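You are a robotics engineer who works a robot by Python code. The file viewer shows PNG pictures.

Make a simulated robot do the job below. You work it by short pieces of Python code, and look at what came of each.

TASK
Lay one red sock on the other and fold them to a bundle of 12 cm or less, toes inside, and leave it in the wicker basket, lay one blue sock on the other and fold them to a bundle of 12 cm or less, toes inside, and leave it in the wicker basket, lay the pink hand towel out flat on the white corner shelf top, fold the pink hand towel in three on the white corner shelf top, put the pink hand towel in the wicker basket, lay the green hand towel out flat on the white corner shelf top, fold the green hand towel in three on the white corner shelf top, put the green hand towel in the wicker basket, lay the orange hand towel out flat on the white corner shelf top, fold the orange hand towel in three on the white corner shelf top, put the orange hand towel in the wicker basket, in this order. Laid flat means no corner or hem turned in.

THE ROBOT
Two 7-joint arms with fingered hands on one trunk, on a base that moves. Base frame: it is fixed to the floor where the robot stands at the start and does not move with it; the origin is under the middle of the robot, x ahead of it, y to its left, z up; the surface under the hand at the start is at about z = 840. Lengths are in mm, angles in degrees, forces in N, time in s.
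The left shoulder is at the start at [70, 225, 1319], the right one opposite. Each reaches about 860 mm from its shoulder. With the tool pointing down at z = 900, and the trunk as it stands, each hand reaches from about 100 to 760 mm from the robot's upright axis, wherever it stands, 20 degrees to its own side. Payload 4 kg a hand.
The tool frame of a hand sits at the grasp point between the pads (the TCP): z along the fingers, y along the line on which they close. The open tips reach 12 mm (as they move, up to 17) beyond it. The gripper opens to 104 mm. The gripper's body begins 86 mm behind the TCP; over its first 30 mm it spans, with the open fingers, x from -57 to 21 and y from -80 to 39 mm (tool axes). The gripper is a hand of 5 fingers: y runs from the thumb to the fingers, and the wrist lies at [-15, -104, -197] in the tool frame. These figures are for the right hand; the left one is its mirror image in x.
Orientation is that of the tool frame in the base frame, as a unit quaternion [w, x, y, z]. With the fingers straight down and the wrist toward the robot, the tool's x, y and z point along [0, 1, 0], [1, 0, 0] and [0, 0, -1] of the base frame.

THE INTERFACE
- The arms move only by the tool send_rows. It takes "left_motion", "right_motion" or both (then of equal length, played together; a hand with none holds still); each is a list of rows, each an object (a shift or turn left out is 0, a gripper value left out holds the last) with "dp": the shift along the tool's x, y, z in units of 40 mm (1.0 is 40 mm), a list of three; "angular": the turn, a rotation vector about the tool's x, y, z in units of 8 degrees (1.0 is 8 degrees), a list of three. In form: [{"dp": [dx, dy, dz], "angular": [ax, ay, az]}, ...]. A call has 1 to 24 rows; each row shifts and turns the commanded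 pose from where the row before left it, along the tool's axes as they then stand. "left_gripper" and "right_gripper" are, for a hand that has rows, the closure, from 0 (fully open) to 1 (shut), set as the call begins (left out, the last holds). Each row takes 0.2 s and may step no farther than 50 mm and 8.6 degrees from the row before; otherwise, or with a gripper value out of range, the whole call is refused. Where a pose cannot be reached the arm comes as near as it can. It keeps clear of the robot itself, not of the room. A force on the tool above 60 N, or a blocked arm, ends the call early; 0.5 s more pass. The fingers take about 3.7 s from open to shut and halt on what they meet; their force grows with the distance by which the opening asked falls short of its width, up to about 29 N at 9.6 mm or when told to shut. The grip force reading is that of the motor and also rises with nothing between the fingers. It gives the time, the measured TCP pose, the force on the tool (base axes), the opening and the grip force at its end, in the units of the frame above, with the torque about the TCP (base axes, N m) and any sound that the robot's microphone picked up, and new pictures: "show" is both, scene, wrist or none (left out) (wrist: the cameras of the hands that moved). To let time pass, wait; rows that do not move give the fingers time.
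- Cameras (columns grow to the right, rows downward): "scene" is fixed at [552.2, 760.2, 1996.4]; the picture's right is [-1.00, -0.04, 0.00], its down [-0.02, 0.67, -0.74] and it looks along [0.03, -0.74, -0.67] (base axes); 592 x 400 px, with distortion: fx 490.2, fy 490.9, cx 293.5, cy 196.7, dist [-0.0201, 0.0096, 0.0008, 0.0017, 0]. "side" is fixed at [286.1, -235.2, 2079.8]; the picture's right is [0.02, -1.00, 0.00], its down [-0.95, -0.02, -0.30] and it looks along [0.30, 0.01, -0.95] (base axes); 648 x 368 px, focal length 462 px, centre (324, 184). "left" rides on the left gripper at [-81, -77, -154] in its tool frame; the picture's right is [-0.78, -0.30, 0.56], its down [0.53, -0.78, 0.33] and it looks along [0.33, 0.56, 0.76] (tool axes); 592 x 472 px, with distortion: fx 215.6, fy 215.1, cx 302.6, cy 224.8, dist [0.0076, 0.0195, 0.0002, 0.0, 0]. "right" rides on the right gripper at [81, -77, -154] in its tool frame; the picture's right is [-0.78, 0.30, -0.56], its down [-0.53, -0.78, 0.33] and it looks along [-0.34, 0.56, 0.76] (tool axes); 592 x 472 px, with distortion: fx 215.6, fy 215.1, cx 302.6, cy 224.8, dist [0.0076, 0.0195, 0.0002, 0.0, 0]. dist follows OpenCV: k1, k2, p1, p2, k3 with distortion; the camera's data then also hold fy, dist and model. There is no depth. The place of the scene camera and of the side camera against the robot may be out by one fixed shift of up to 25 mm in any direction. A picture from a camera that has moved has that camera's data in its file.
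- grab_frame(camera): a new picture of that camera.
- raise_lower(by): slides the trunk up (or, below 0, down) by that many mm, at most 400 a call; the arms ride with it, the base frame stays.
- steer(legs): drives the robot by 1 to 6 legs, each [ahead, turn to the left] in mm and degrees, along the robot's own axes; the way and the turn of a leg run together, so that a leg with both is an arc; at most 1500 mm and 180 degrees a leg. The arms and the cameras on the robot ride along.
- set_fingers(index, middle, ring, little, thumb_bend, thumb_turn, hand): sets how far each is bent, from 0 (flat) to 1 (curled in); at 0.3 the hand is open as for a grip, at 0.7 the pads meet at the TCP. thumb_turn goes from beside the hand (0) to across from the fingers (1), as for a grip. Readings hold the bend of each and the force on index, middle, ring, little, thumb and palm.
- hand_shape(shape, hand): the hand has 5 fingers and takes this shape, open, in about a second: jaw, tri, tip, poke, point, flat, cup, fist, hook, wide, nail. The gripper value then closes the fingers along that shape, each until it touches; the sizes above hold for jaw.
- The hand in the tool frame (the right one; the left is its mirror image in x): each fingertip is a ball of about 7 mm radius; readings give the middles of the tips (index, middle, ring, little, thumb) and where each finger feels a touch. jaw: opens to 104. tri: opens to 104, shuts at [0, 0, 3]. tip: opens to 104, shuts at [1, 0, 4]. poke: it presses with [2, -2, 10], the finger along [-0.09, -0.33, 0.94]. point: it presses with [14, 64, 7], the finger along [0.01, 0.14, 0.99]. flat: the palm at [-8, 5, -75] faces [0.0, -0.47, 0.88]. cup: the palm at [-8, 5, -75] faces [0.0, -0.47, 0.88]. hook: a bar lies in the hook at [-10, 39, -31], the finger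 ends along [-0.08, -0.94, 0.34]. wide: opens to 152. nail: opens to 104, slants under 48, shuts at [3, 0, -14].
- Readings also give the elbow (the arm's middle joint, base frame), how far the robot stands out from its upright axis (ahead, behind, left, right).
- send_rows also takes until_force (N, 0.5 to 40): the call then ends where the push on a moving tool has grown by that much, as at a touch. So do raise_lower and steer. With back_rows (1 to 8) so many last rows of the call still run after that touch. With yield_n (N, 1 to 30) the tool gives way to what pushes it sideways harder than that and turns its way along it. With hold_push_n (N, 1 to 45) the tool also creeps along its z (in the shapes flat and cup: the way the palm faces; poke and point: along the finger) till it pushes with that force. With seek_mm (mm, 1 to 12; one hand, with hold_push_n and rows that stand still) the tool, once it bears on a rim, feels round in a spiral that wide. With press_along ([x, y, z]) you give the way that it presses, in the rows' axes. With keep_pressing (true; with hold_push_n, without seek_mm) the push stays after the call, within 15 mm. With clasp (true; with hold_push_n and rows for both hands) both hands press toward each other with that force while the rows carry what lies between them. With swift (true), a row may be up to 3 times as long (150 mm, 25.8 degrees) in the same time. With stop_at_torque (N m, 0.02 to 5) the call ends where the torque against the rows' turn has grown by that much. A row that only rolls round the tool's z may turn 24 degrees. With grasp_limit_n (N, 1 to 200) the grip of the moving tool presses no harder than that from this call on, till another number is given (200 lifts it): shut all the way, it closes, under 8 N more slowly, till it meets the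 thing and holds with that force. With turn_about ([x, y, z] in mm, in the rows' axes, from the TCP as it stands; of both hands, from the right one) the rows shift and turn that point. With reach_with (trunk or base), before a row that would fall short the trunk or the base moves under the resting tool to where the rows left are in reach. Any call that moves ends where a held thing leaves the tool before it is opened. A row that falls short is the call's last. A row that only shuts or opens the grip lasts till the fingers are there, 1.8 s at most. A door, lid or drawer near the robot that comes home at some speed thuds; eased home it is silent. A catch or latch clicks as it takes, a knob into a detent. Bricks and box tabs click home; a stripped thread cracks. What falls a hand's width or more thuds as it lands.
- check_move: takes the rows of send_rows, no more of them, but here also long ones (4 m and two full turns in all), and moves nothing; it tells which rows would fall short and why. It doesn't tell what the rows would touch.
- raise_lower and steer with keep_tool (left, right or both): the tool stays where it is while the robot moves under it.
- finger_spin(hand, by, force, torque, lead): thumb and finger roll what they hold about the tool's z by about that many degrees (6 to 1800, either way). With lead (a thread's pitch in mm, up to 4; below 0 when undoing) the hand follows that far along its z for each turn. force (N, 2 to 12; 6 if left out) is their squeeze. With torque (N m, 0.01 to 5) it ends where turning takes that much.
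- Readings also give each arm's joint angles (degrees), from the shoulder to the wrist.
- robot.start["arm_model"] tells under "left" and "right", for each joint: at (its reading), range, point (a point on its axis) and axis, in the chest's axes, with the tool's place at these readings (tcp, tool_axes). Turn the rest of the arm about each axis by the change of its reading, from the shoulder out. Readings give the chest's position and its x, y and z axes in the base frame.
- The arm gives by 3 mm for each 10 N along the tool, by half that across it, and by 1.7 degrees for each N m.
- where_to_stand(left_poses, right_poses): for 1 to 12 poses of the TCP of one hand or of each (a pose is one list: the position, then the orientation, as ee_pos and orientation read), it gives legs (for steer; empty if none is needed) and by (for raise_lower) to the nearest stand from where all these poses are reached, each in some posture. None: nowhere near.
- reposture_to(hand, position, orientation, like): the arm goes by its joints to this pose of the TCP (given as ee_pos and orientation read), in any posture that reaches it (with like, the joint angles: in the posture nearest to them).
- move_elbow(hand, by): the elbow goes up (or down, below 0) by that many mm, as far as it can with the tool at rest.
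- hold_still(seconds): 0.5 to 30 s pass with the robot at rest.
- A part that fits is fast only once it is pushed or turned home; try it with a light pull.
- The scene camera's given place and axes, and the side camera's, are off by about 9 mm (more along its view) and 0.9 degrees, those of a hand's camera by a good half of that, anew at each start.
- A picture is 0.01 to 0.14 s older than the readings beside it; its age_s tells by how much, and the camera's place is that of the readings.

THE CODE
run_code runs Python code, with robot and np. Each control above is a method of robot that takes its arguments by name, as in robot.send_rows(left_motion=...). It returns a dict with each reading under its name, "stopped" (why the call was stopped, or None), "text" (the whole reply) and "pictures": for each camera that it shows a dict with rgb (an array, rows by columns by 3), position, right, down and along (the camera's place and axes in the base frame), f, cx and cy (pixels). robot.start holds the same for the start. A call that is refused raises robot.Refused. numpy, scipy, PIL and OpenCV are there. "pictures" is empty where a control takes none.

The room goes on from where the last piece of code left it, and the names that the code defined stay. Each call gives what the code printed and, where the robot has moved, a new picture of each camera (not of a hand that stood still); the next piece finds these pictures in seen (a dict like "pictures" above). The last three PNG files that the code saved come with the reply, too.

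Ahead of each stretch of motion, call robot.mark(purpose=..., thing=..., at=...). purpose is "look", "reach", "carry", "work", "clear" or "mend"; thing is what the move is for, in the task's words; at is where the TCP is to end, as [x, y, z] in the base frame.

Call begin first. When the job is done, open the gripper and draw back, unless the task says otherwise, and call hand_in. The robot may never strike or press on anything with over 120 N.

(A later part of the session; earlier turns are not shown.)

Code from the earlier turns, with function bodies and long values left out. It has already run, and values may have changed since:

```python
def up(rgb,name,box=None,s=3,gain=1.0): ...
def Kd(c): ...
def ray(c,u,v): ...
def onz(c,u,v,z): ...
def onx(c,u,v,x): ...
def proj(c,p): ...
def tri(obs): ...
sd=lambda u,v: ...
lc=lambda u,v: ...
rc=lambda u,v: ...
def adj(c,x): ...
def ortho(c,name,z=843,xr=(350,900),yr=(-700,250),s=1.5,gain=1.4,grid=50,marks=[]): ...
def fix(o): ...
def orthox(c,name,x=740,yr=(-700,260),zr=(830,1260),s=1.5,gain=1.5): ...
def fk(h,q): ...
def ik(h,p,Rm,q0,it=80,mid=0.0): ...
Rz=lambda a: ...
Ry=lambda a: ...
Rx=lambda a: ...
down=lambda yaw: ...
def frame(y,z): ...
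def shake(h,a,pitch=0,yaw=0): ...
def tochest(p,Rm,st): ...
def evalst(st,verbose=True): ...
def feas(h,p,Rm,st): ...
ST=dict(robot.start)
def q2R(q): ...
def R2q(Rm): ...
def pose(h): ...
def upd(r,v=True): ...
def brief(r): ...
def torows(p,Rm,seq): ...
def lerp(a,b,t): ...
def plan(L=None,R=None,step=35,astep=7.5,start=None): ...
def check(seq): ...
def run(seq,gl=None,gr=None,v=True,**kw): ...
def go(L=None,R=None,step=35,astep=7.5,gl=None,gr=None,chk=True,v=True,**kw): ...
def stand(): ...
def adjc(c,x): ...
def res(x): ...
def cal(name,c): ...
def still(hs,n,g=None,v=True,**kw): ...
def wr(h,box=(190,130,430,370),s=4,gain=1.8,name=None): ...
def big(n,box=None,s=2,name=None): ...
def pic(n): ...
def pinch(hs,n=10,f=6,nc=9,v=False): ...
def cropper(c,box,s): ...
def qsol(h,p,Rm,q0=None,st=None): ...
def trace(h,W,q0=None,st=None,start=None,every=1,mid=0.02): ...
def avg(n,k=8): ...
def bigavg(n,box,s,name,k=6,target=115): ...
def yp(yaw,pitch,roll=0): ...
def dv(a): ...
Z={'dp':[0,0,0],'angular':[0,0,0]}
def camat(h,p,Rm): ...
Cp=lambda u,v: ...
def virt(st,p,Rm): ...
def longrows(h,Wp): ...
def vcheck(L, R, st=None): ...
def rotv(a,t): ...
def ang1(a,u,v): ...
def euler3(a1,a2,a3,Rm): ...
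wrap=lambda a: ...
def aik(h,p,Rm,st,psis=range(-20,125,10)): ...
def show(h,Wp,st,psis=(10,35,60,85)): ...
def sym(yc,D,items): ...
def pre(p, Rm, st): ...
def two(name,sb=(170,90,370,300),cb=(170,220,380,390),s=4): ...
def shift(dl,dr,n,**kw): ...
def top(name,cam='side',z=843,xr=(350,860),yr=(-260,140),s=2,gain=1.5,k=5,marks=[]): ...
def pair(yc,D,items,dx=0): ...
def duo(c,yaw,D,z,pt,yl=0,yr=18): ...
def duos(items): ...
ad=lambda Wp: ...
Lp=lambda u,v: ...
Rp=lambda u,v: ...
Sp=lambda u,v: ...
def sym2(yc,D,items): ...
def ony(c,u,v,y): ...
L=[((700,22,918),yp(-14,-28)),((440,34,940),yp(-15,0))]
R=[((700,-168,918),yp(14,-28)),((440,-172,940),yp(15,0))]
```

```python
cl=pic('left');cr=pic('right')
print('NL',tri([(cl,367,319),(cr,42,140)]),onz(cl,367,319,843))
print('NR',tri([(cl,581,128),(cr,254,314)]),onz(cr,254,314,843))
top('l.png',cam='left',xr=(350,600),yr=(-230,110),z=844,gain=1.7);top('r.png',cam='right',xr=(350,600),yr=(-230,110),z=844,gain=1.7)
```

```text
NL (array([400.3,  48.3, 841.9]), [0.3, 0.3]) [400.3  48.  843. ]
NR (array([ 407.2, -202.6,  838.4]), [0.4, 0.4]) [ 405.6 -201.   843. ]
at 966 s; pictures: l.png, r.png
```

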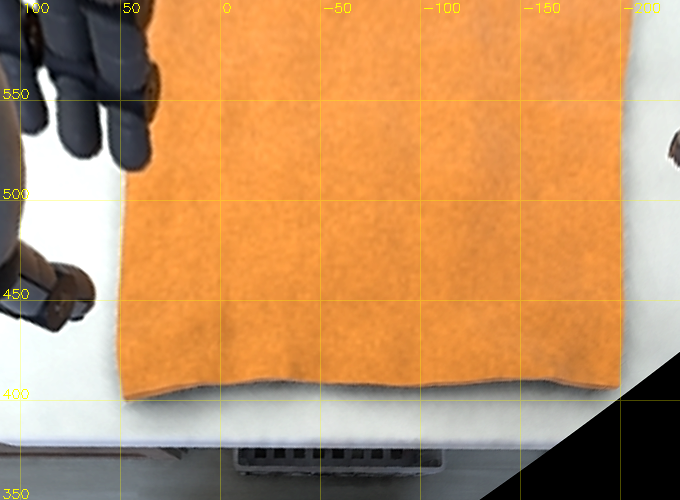

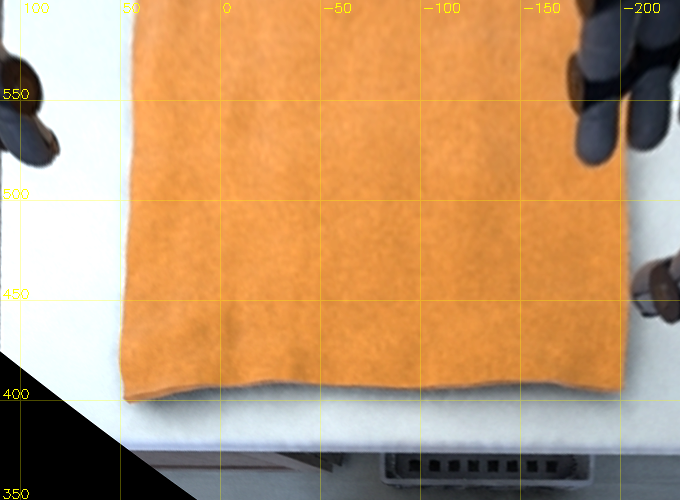

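```python
robot.mark(purpose='reach',thing='orange hand towel',at=[419,-180,852])
L,R=pair(-76.5,207,[(421,885,10,0),(417.5,859,8,0)],dx=1.5)
print(vcheck(L,R))
go(L=L,R=R,step=[30,14],gl=.66,gr=.66,v=False)
pinch(['left','right'],n=5,f=7,nc=9,v=True)
robot.mark(purpose='work',thing='orange hand towel',at=[385,-180,895])
L,R=pair(-76.5,207,[(411,866,8,0),(385,895,8,4)],dx=1)
go(L=L,R=R,step=[10,20])
wr('left');wr('right');bigavg('scene',(300,240,420,360),7,'s.png')
```

```text
every row is in reach
left fingertips at the last pose, as now bent (base frame): [[440.0, 18.0, 855.0], [442.0, 34.0, 855.0], [445.0, 50.0, 858.0], [450.0, 66.0, 871.0], [390.0, 31.0, 856.0]]
right fingertips at the last pose, as now bent (base frame): [[442.0, -171.0, 855.0], [445.0, -187.0, 855.0], [448.0, -203.0, 859.0], [452.0, -219.0, 871.0], [393.0, -183.0, 856.0]]
check: every row is in reach
pressed [([416.6, 26.4, 854.1], [1.4, 1.5, 6.1]), ([419.4, -179.7, 853.7], [-1.7, -3.7, 8.0])]
t 972.4 stopped: None | base [68.7, -38.9, 1.6] chest z 1350.4
  left [415.7  25.5 855.3] z [0.01, -0.01, -1.0] y [0.99, -0.14, 0.01] F [1.2, -1.1, 6.7] gap 0.0 gF 29.1 ff [0.1, 0.1, 0.0, 0.0, 0.1, 0.1]
     q [13.8, 31.7, -70.7, 116.0, -10.9, -73.6, 68.1] elb [205.0, 346.0, 1070.0]
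  right [ 417.9 -177.4  855.9] z [0.0, 0.01, -1.0] y [0.99, 0.15, 0.0] F [-3.0, -0.3, 6.9] gap 0.0 gF 29.3 ff [0.0, 0.0, 0.0, 0.1, 0.0, 0.1]
     q [5.3, 45.0, -60.2, 121.3, -8.1, -64.8, 66.7] elb [182.0, -483.0, 1107.0]
   ["left joints allow a turn about the tool's z of: [80.0, -80.0]", "right joints allow a turn about the tool's z of: [100.0, -70.0]"]
shut [([-7.4, 7.6, 5.0], [11.5, 4.2, 2.3], [0.5, -6.7, 2.6]), ([7.8, 3.6, 3.4], [-12.3, 4.6, 3.9], [0.3, -10.7, 3.9])]
check: every row is in reach
t 973.8 stopped: None | base [68.7, -38.9, 1.6] chest z 1350.3
  left [384.8  28.6 890.9] z [-0.08, 0.01, -1.0] y [0.99, -0.14, -0.08] F [0.2, 1.2, -0.9] gap 0.0 gF 28.9 ff [0.0, 0.0, 0.0, 0.0, 0.0, 0.0]
     q [13.4, 32.5, -69.6, 125.1, -5.8, -83.9, 64.7] elb [202.0, 350.0, 1071.0]
  right [ 387.1 -181.8  891. ] z [-0.07, -0.02, -1.0] y [0.99, 0.13, -0.07] F [0.5, -2.7, -2.8] gap 0.0 gF 23.7 ff [0.1, 0.1, 0.0, 0.0, 0.0, 0.1]
     q [4.4, 47.0, -59.4, 130.7, -3.8, -75.1, 64.8] elb [178.0, -492.0, 1114.0]
   ["left joints allow a turn about the tool's z of: [280.0, -70.0]", "right joints allow a turn about the tool's z of: [80.0, -290.0]"]
at 974 s; pictures: scene, right, left, side, left.png, right.png, s.png
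```

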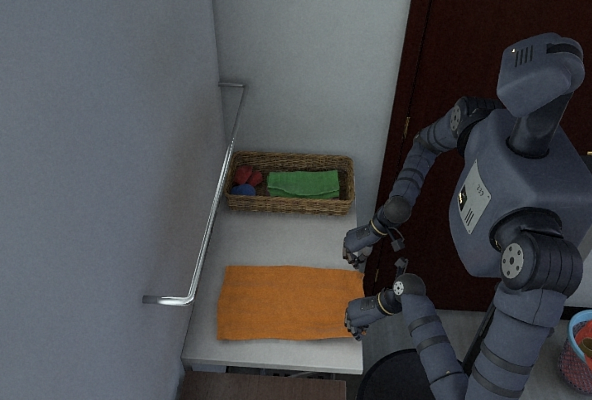

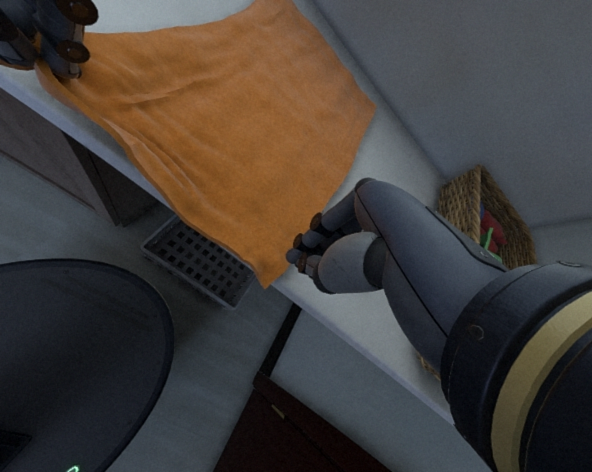

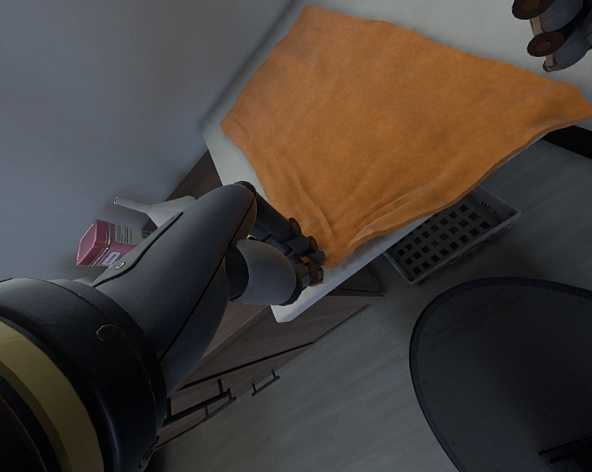

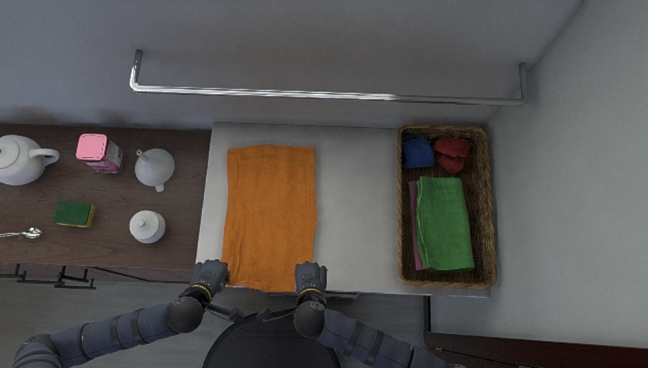

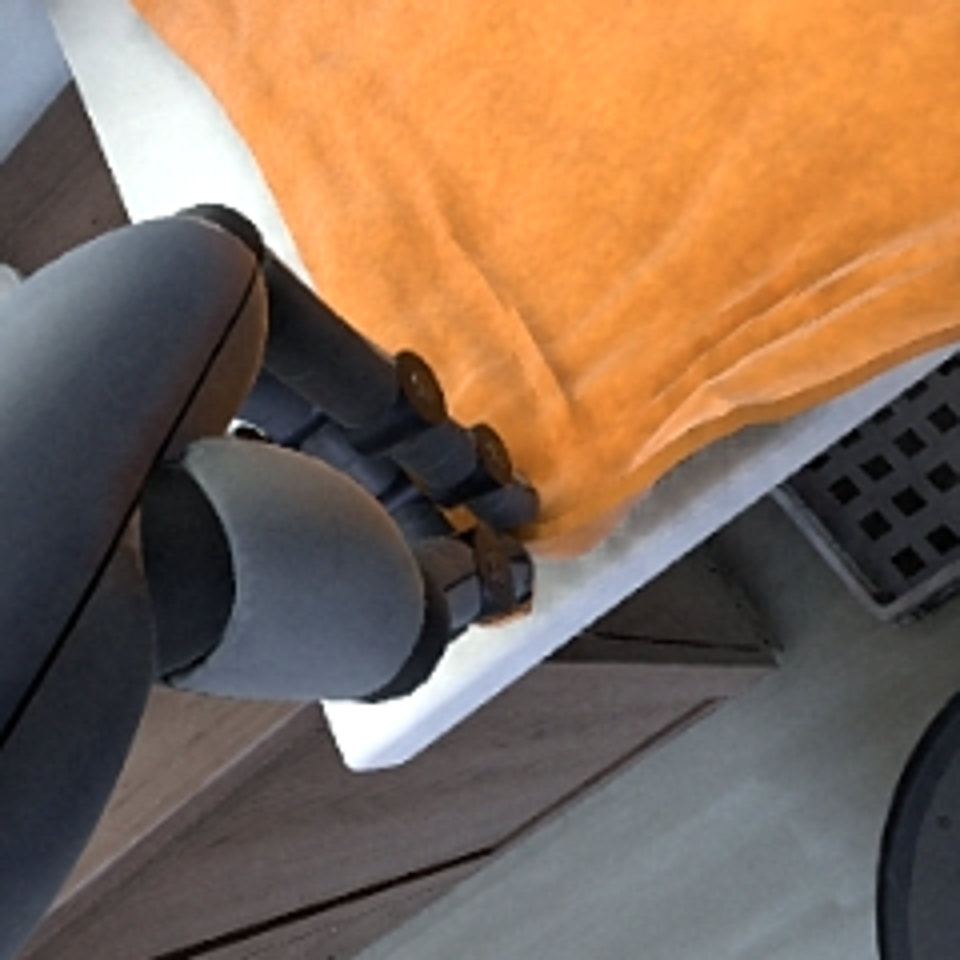

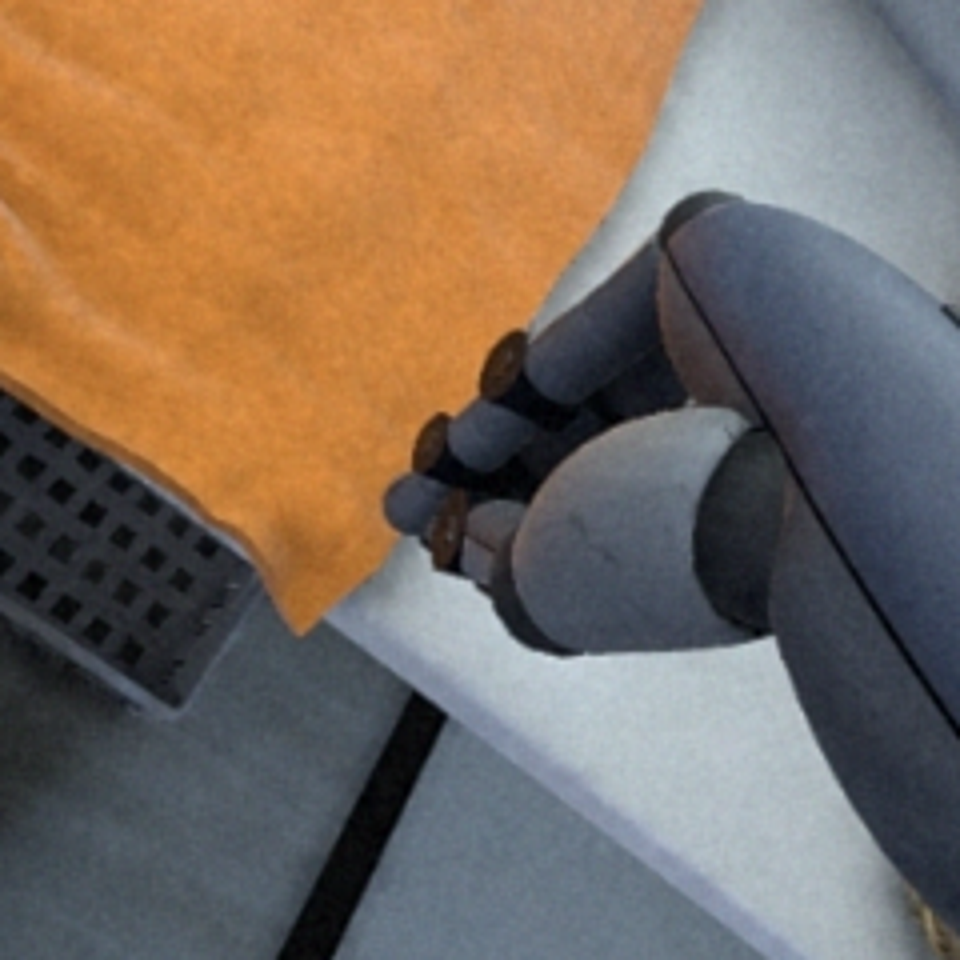

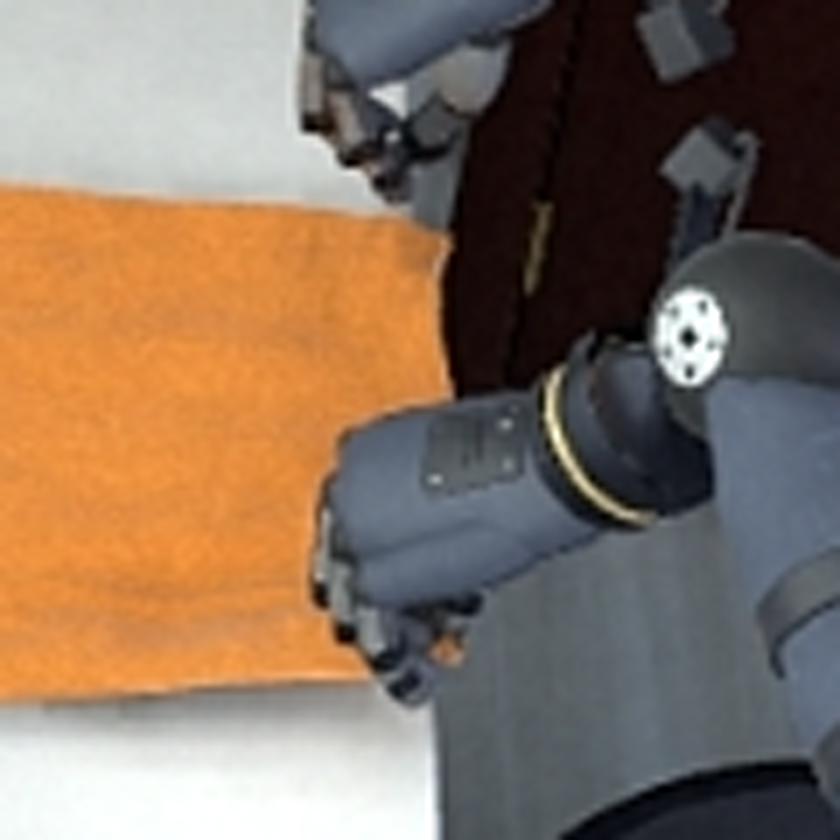

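```python
cl=pic('left');cr=pic('right');cs=pic('scene')
print('NR',onz(cr,265,289,843),onz(cr,265,289,835),tri([(cr,265,289),(cs,300+455/7,240+238/7)]))
top('l.png',cam='left',xr=(330,600),yr=(-230,110),z=843,gain=1.7);top('r.png',cam='right',xr=(330,600),yr=(-230,110),z=843,gain=1.7);top('a.png',xr=(320,880))
```

```text
NR [ 361.  -187.8  843. ] [ 363.1 -190.6  835. ] (array([ 358.9, -185.2,  847.2]), [1.4, 1.4])
at 974 s; pictures: l.png, r.png, a.png
```

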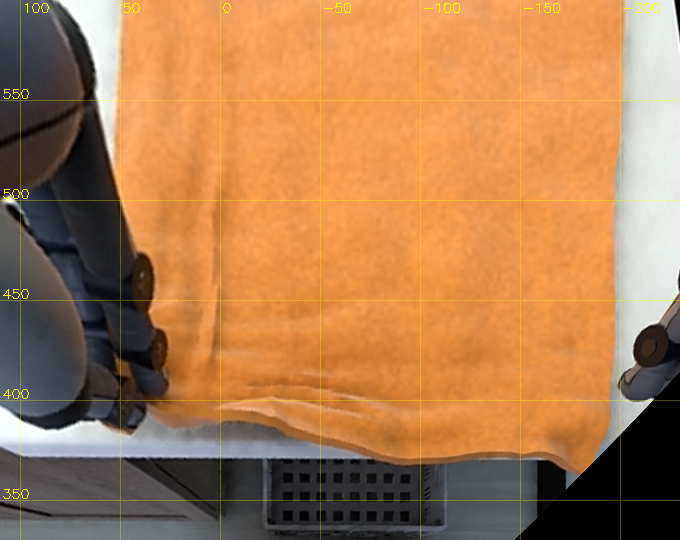

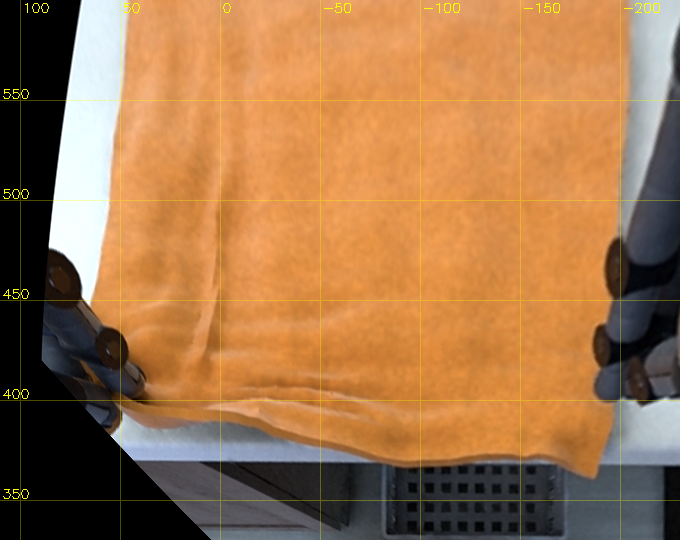

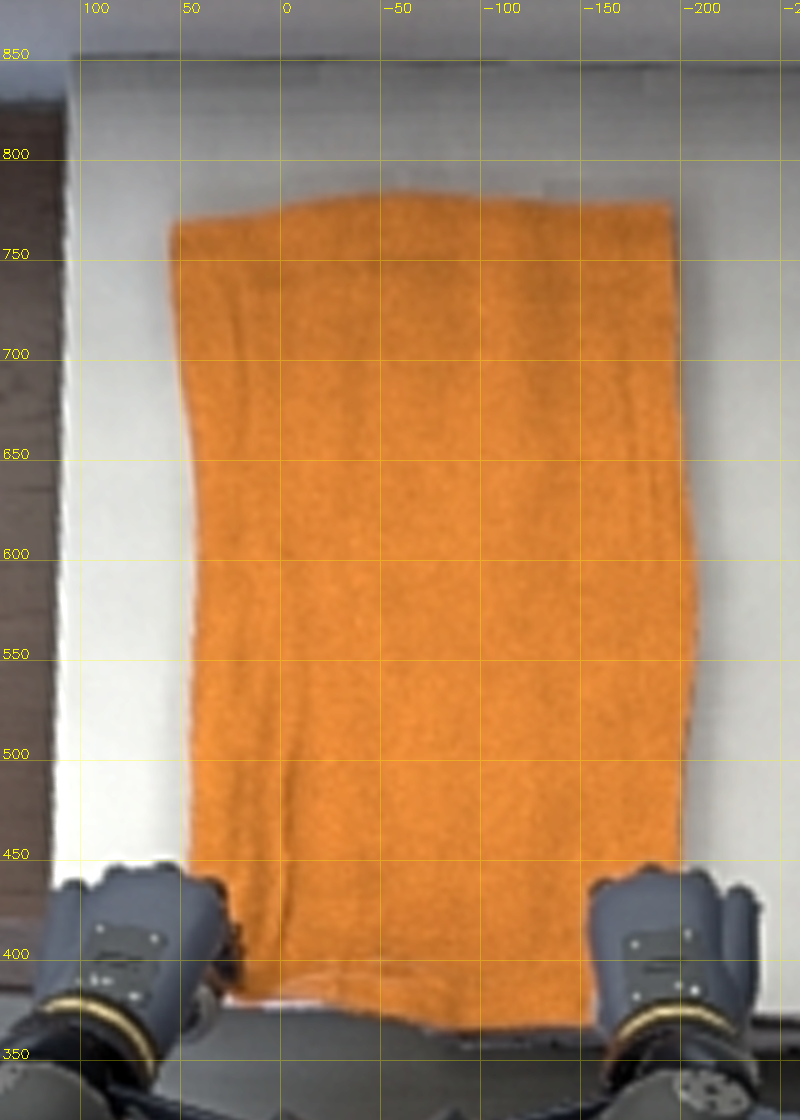

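```python
robot.mark(purpose='mend',thing='orange hand towel',at=[412,-171,853])
L=[((394,27,880),yp(-8,3)),((402,25,868),yp(-8,2))]
R=[((382,-174,880),yp(8,5)),((384,-171,862),yp(8,5))]
go(L=L,R=R,step=[8,10],gr=.66,v=False)
still(['right'],5,.66,v=False)
still(['right'],6,.66,hold_push_n=4)
p,Rm=pose('right');print([np.round(p+Rm@np.array(t)).tolist() for t in ST['right_fingertips']])
wr('right');wr('left',(430,0,592,200),5)
```

```text
check: every row is in reach
t 978.3 stopped: None | base [68.7, -38.9, 1.6] chest z 1350.4
  left [401.7  25.3 867.9] z [-0.04, 0.01, -1.0] y [0.99, -0.14, -0.04] F [-0.5, -0.1, 0.8] gap 0.0 gF 28.9 ff [0.0, 0.0, 0.0, 0.1, 0.0, 0.0]
     q [13.1, 31.5, -69.8, 119.5, -8.6, -78.2, 65.7] elb [202.0, 345.0, 1069.0]
  right [ 384.  -171.1  856.1] z [-0.08, -0.01, -1.0] y [0.99, 0.14, -0.08] F [-1.1, -2.1, 6.1] gap 34.3 gF 0.1 ff [0.0, 0.1, 0.0, 0.1, 0.0, 0.1]
     q [3.1, 44.0, -60.6, 124.4, -6.3, -70.4, 65.2] elb [172.0, -479.0, 1102.0]
   ["right joints allow a turn about the tool's z of: [90.0, -280.0]"]
[[406.0, -161.0, 851.0], [409.0, -178.0, 851.0], [412.0, -196.0, 854.0], [417.0, -208.0, 867.0], [358.0, -175.0, 855.0]]
at 978 s; pictures: scene, right, left, side, right.png, left.png
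```

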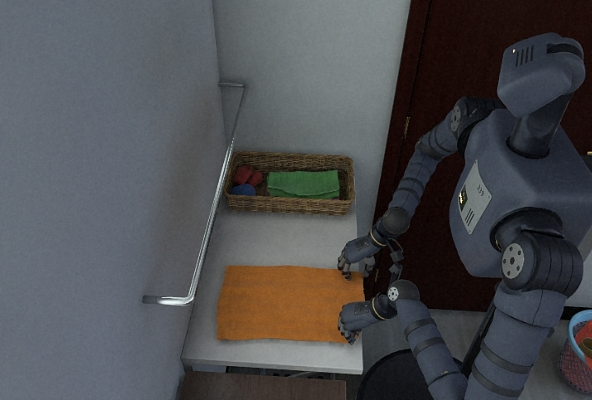

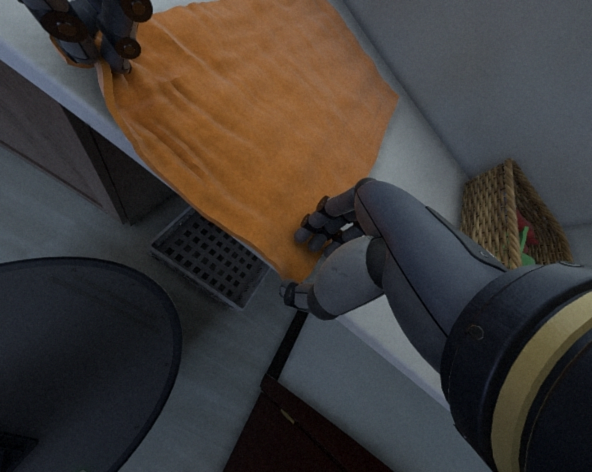

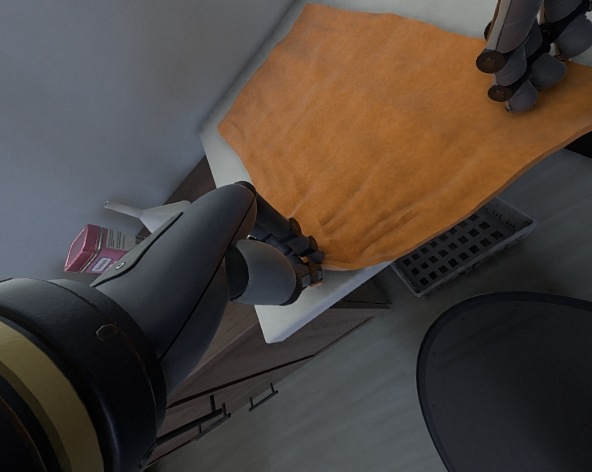

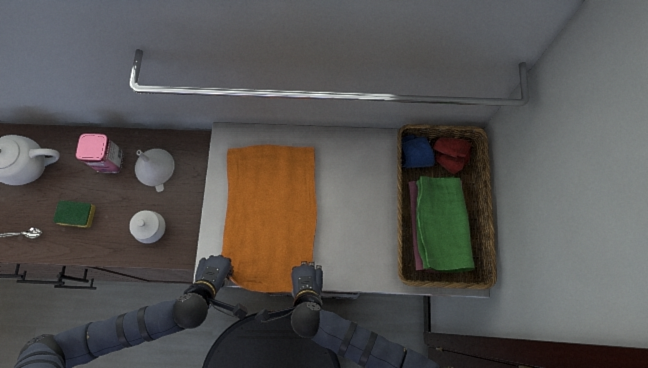

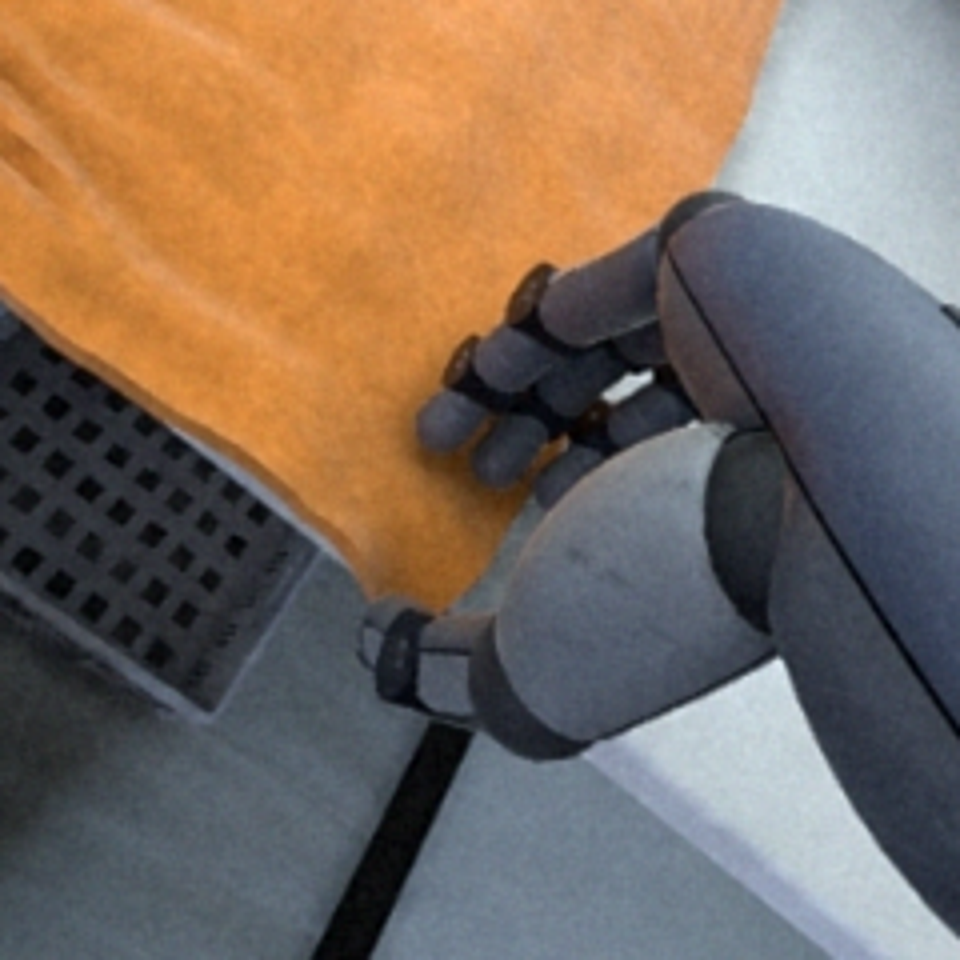

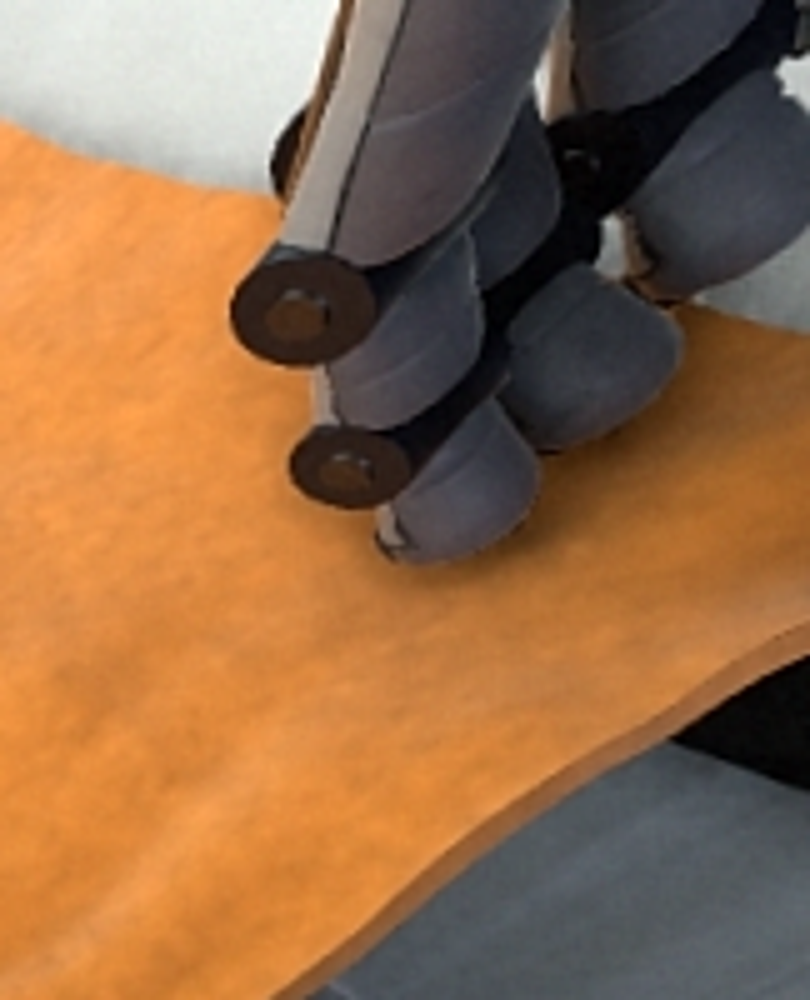

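```python
p,Rm=pose('right')
shift(None,(30,0,0),4,right_gripper=.60)
p,Rm=pose('right');print([np.round(p+Rm@np.array(t)).tolist() for t in ST['right_fingertips']])
wr('right');wr('left',(300,0,592,300),3)
```

```text
t 979.5 stopped: None | base [68.6, -38.9, 1.6] chest z 1350.3
  left [401.6  25.5 868. ] z [-0.03, 0.01, -1.0] y [0.99, -0.14, -0.04] F [-0.2, 0.0, 0.7] gap 0.0 gF 28.8 ff [0.1, 0.0, 0.0, 0.1, 0.1, 0.0]
     q [13.1, 31.5, -69.8, 119.5, -8.6, -78.2, 65.7] elb [202.0, 345.0, 1069.0]
  right [ 412.7 -171.1  856. ] z [-0.08, -0.01, -1.0] y [0.99, 0.14, -0.08] F [-2.5, -2.6, 5.4] gap 43.4 gF 0.0 ff [0.1, 0.0, 0.1, 0.0, 0.0, 0.0]
     q [6.6, 42.7, -59.1, 121.3, -1.8, -69.6, 62.5] elb [188.0, -473.0, 1099.0]
   ["right joints allow a turn about the tool's z of: [90.0, -270.0]"]
[[441.0, -162.0, 849.0], [442.0, -178.0, 849.0], [445.0, -195.0, 854.0], [449.0, -208.0, 867.0], [384.0, -175.0, 856.0]]
at 980 s; pictures: scene, right, side, right.png, left.png
```

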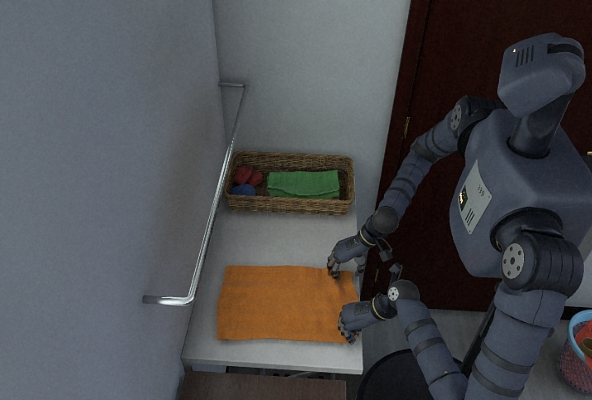

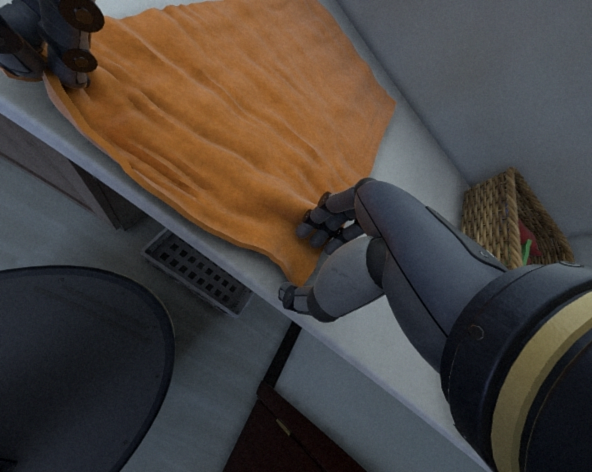

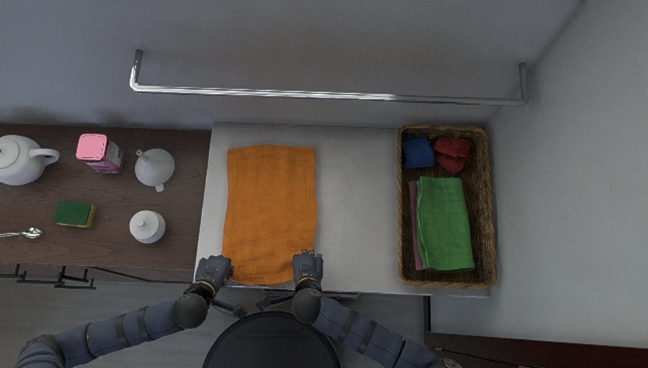

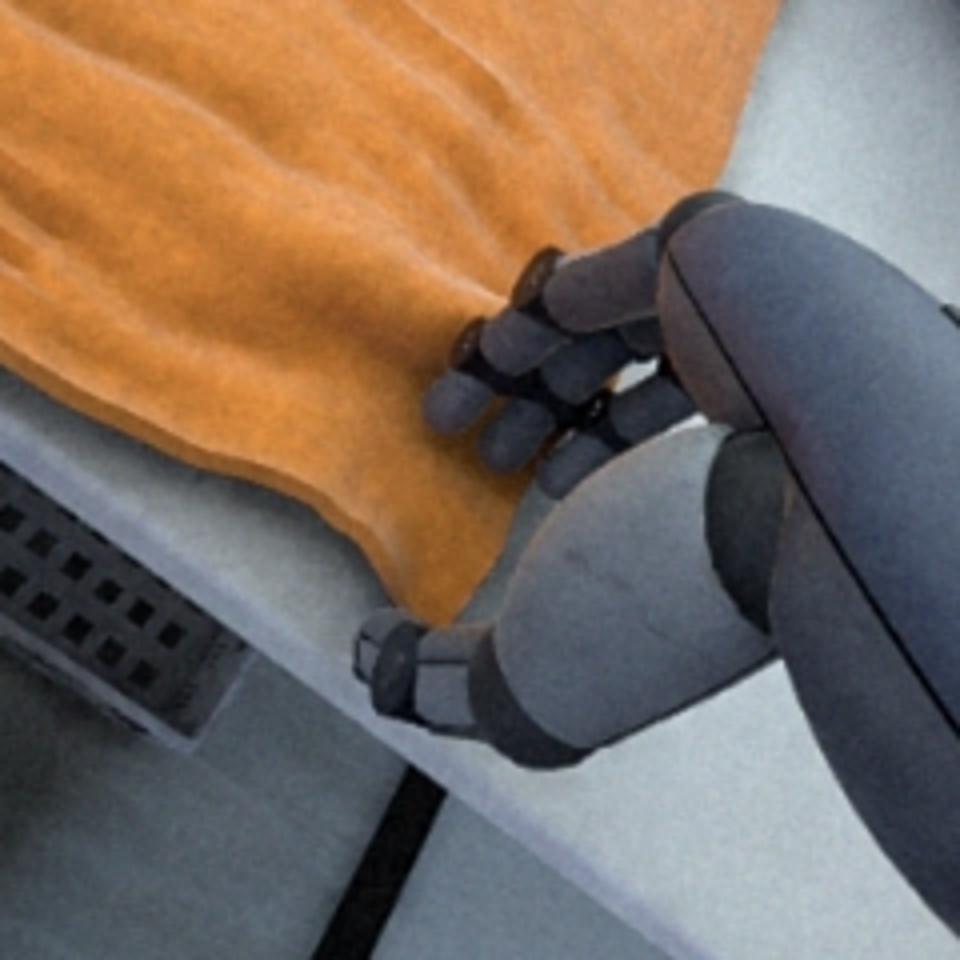

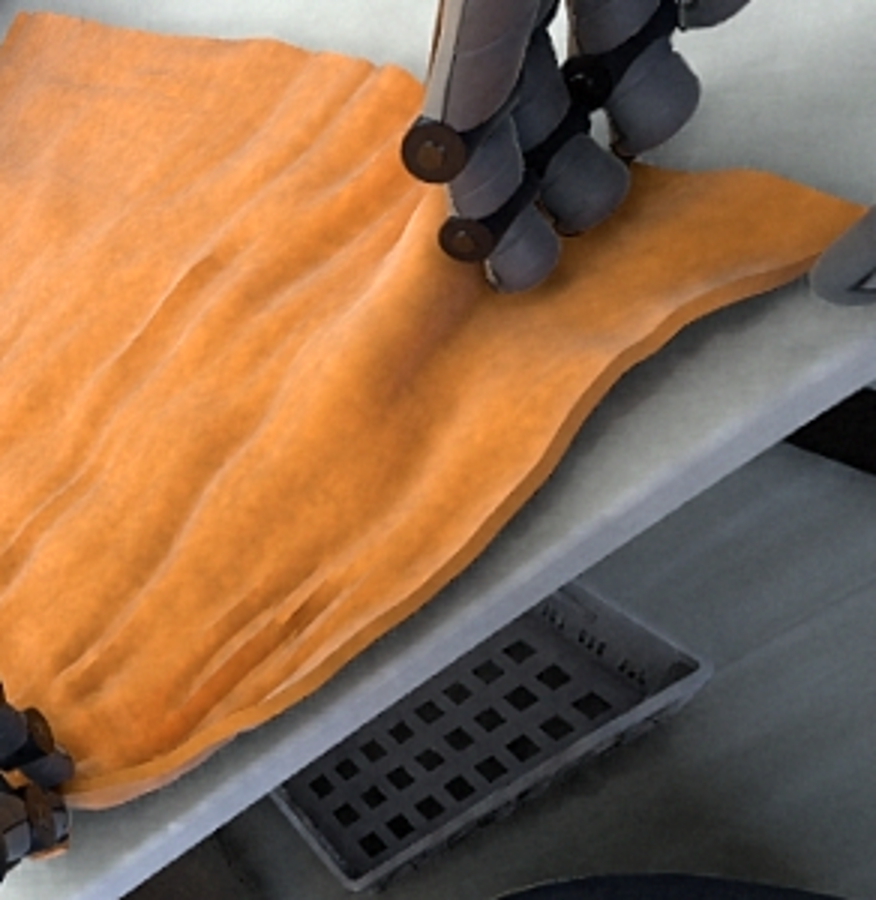

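```python
upd(robot.send_rows(right_motion=[{'dp':[0,0,0],'angular':[-5/8/3,0,0]}]*3+[Z]*2,hold_push_n=7),False)
r=still(['right'],10,1.0,hold_push_n=7)
print(ST['right_fingertips'])
robot.mark(purpose='work',thing='orange hand towel',at=[388,-172,890])
L=[((400,25,874),yp(-8,2,-1)),((388,25,890),yp(-8,4,-2))];R=[((408,-171,868),yp(8,1,1)),((390,-172,890),yp(8,4,2))]
go(L=L,R=R,step=[8,14])
wr('left');wr('right');bigavg('scene',(300,240,420,360),7,'s.png')
```

```text
t 985.3 stopped: None | base [68.7, -38.9, 1.6] chest z 1350.4
  left [401.6  25.6 868. ] z [-0.03, 0.01, -1.0] y [0.99, -0.14, -0.04] F [-0.3, 0.0, 0.7] gap 0.0 gF 28.6 ff [0.0, 0.1, 0.1, 0.0, 0.0, 0.0]
     q [13.1, 31.5, -69.8, 119.5, -8.6, -78.2, 65.7] elb [202.0, 345.0, 1069.0]
  right [ 414.2 -170.1  854.4] z [0.0, 0.0, -1.0] y [0.99, 0.14, 0.0] F [-0.1, -1.8, 7.2] gap 0.0 gF 28.8 ff [0.0, 0.0, 0.0, 0.0, 0.0, 0.0]
     q [3.5, 43.1, -59.2, 121.3, -9.8, -65.9, 65.8] elb [175.0, -475.0, 1099.0]
   ["right joints allow a turn about the tool's z of: [100.0, -290.0]"]
[[5.5, 6.2, 4.1], [-13.4, 3.1, 3.9], [-28.2, 0.6, 0.2], [-43.4, 1.5, -11.5], [-0.2, -11.2, 4.3]]
check: every row is in reach
t 986.8 stopped: None | base [68.7, -38.9, 1.6] chest z 1350.6
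  left [388.4  24.2 890.2] z [-0.07, -0.02, -1.0] y [0.99, -0.13, -0.07] F [1.0, 0.7, -1.1] gap 0.0 gF 28.7 ff [0.0, 0.0, 0.1, 0.0, 0.1, 0.0]
     q [13.4, 32.6, -69.3, 124.6, -5.5, -81.8, 66.0] elb [202.0, 351.0, 1072.0]
  right [ 388.6 -172.8  886.2] z [-0.08, 0.02, -1.0] y [0.99, 0.14, -0.08] F [-1.4, -3.4, -0.9] gap 0.0 gF 29.1 ff [0.1, 0.0, 0.1, 0.1, 0.0, 0.1]
     q [3.4, 45.8, -57.8, 129.3, -2.6, -72.6, 64.2] elb [174.0, -487.0, 1110.0]
   ["left joints allow a turn about the tool's z of: [290.0, -70.0]", "right joints allow a turn about the tool's z of: [80.0, -290.0]"]
at 987 s; pictures: scene, right, left, side, left.png, right.png, s.png
```

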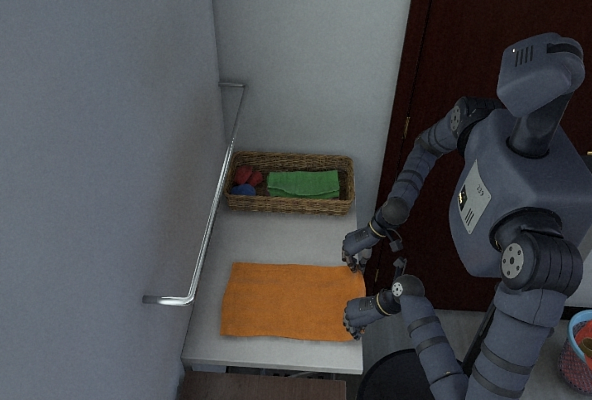

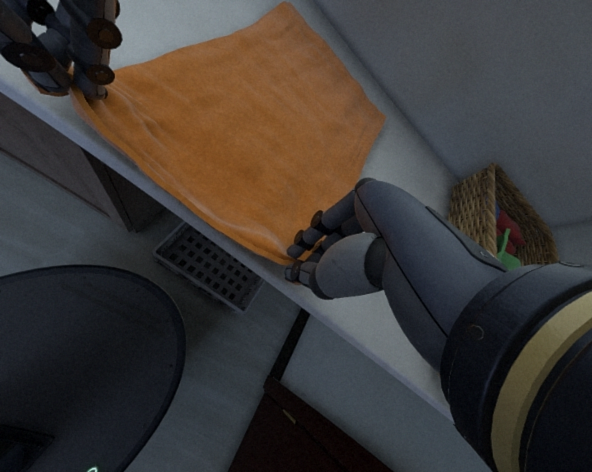

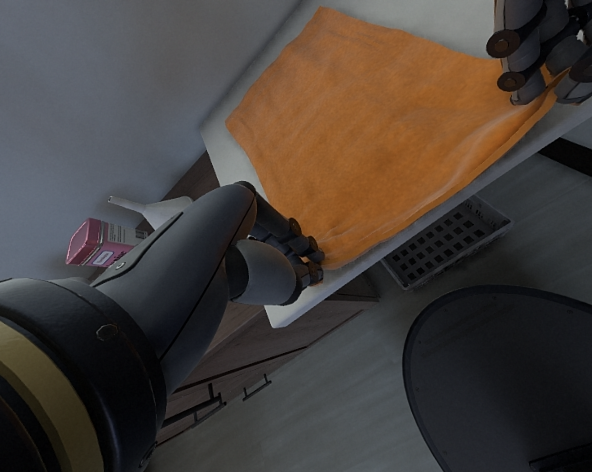

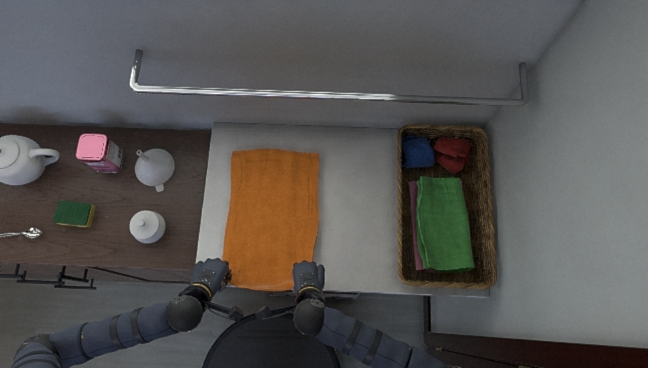

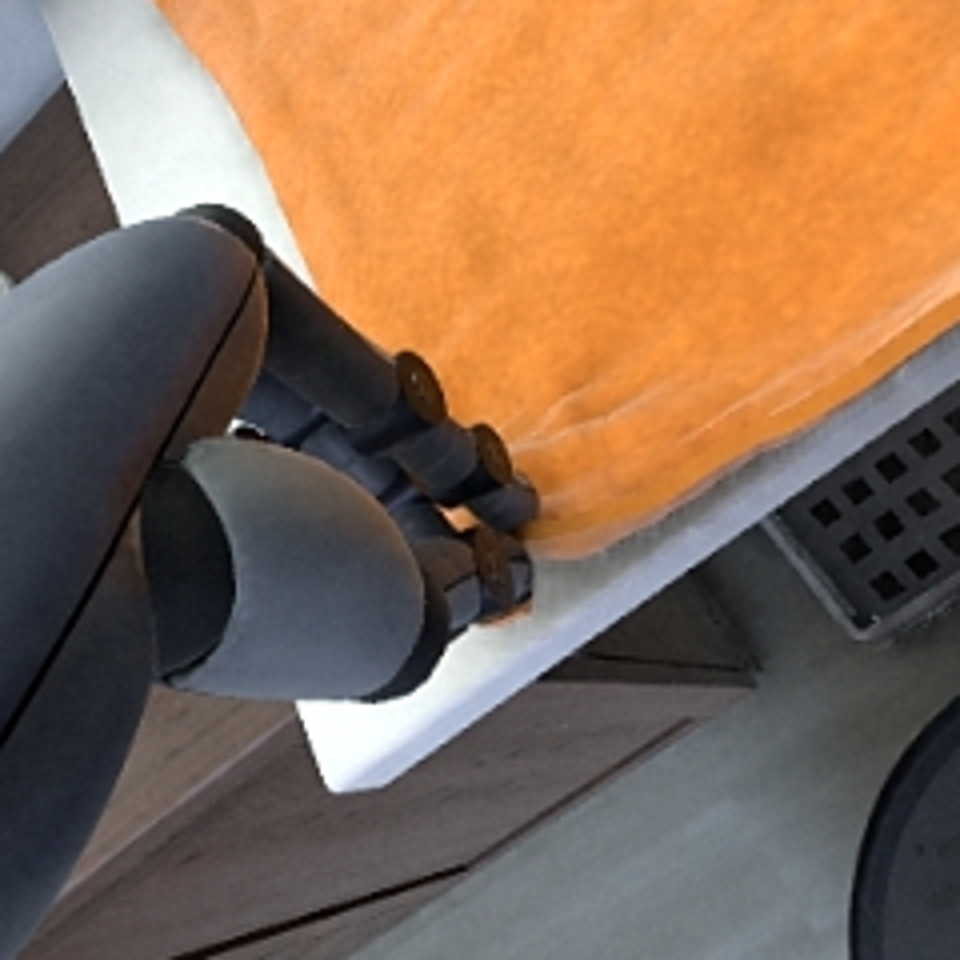

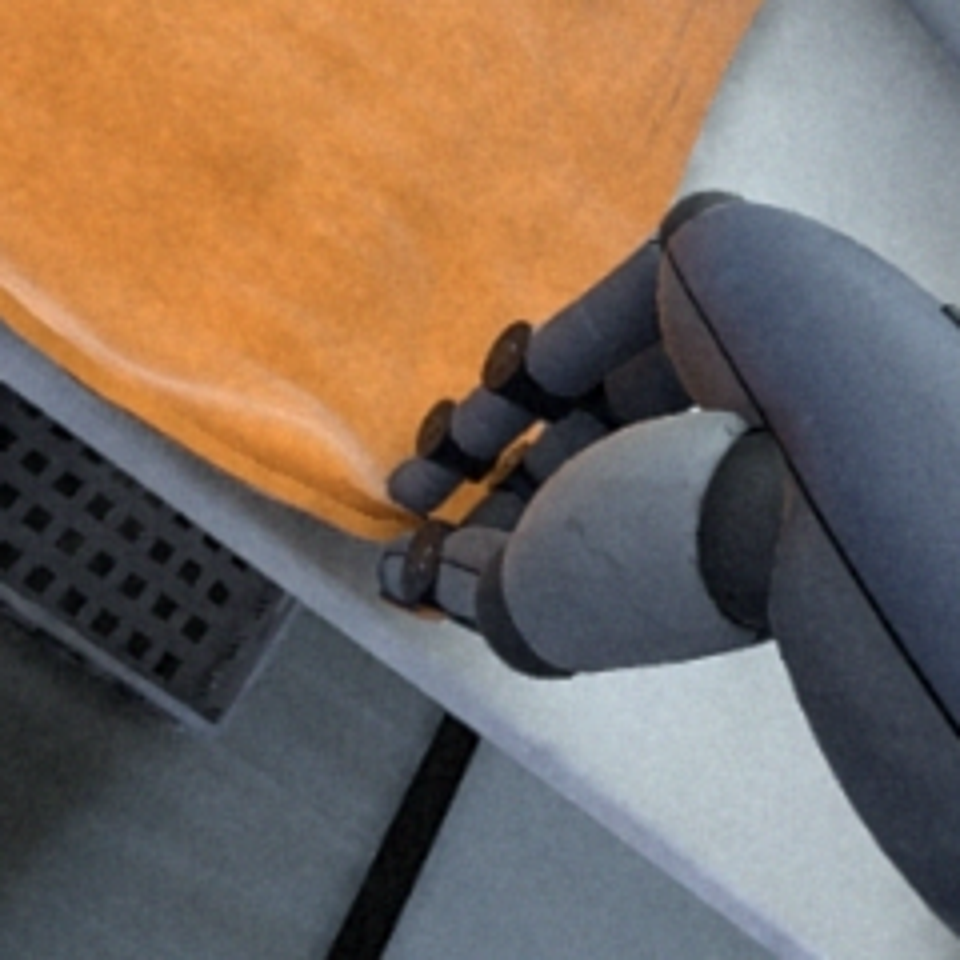

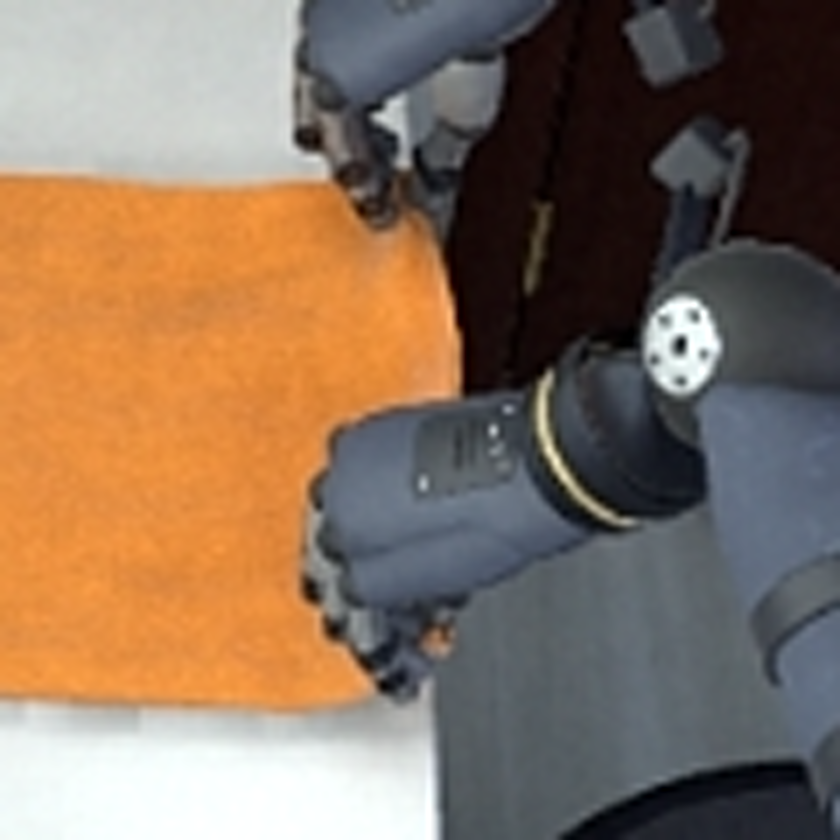

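```python
def pairr(yc,D,items,dx=0):
    L=[((x-dx,yc+D/2,z),yp(-yw,pt,-ro)) for x,z,yw,pt,ro in items]
    R_=[((x+dx,yc-D/2,z),yp(yw,pt,ro)) for x,z,yw,pt,ro in items]
    return L,R_
robot.mark(purpose='work',thing='orange hand towel',at=[445,-173,948])
L,R=pairr(-75,197,[(350,915,7,12,3),(324,932,6,18,4),(345,952,4,22,4),(400,960,2,28,4),(445,948,0,33,4)])
for l,r in zip(L,R): print(round((l[0]+l[1]@[-81,-77,-154])[1]-(r[0]+r[1]@[81,-77,-154])[1]),end=' ')
print(vcheck(L,R))
go(L=L,R=R,step=[22,18,18,28,25])
top('a.png',xr=(320,880));two('b')
```

```text
63 63 59 56 57 every row is in reach
left fingertips at the last pose, as now bent (base frame): [[448.0, 16.0, 940.0], [446.0, 35.0, 943.0], [443.0, 51.0, 947.0], [451.0, 66.0, 955.0], [439.0, 23.0, 948.0]]
right fingertips at the last pose, as now bent (base frame): [[448.0, -167.0, 941.0], [445.0, -187.0, 942.0], [444.0, -202.0, 946.0], [452.0, -218.0, 954.0], [434.0, -174.0, 951.0]]
check: every row is in reach
t 990.5 stopped: None | base [68.7, -38.9, 1.6] chest z 1350.7
  left [444.9  23.3 948.8] z [-0.54, -0.07, -0.84] y [0.84, -0.01, -0.54] F [0.7, -0.8, -1.6] gap 0.0 gF 29.2 ff [0.1, 0.0, 0.0, 0.0, 0.0, 0.0]
     q [27.4, 20.4, -49.3, 110.0, 34.5, -104.9, 57.2] elb [287.0, 292.0, 1077.0]
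  right [ 446.6 -173.7  948. ] z [-0.54, 0.07, -0.84] y [0.84, -0.0, -0.54] F [-1.7, -0.8, -0.9] gap 0.0 gF 29.1 ff [0.1, 0.0, 0.0, 0.1, 0.0, 0.0]
     q [24.4, 35.5, -44.6, 115.8, 42.1, -99.6, 56.1] elb [275.0, -440.0, 1104.0]
   ["left joints allow a turn about the tool's z of: [210.0, -120.0]", "right joints allow a turn about the tool's z of: [120.0, -210.0]"]
at 991 s; pictures: scene, right, left, side, a.png, b_side.png, b_scene.png
```

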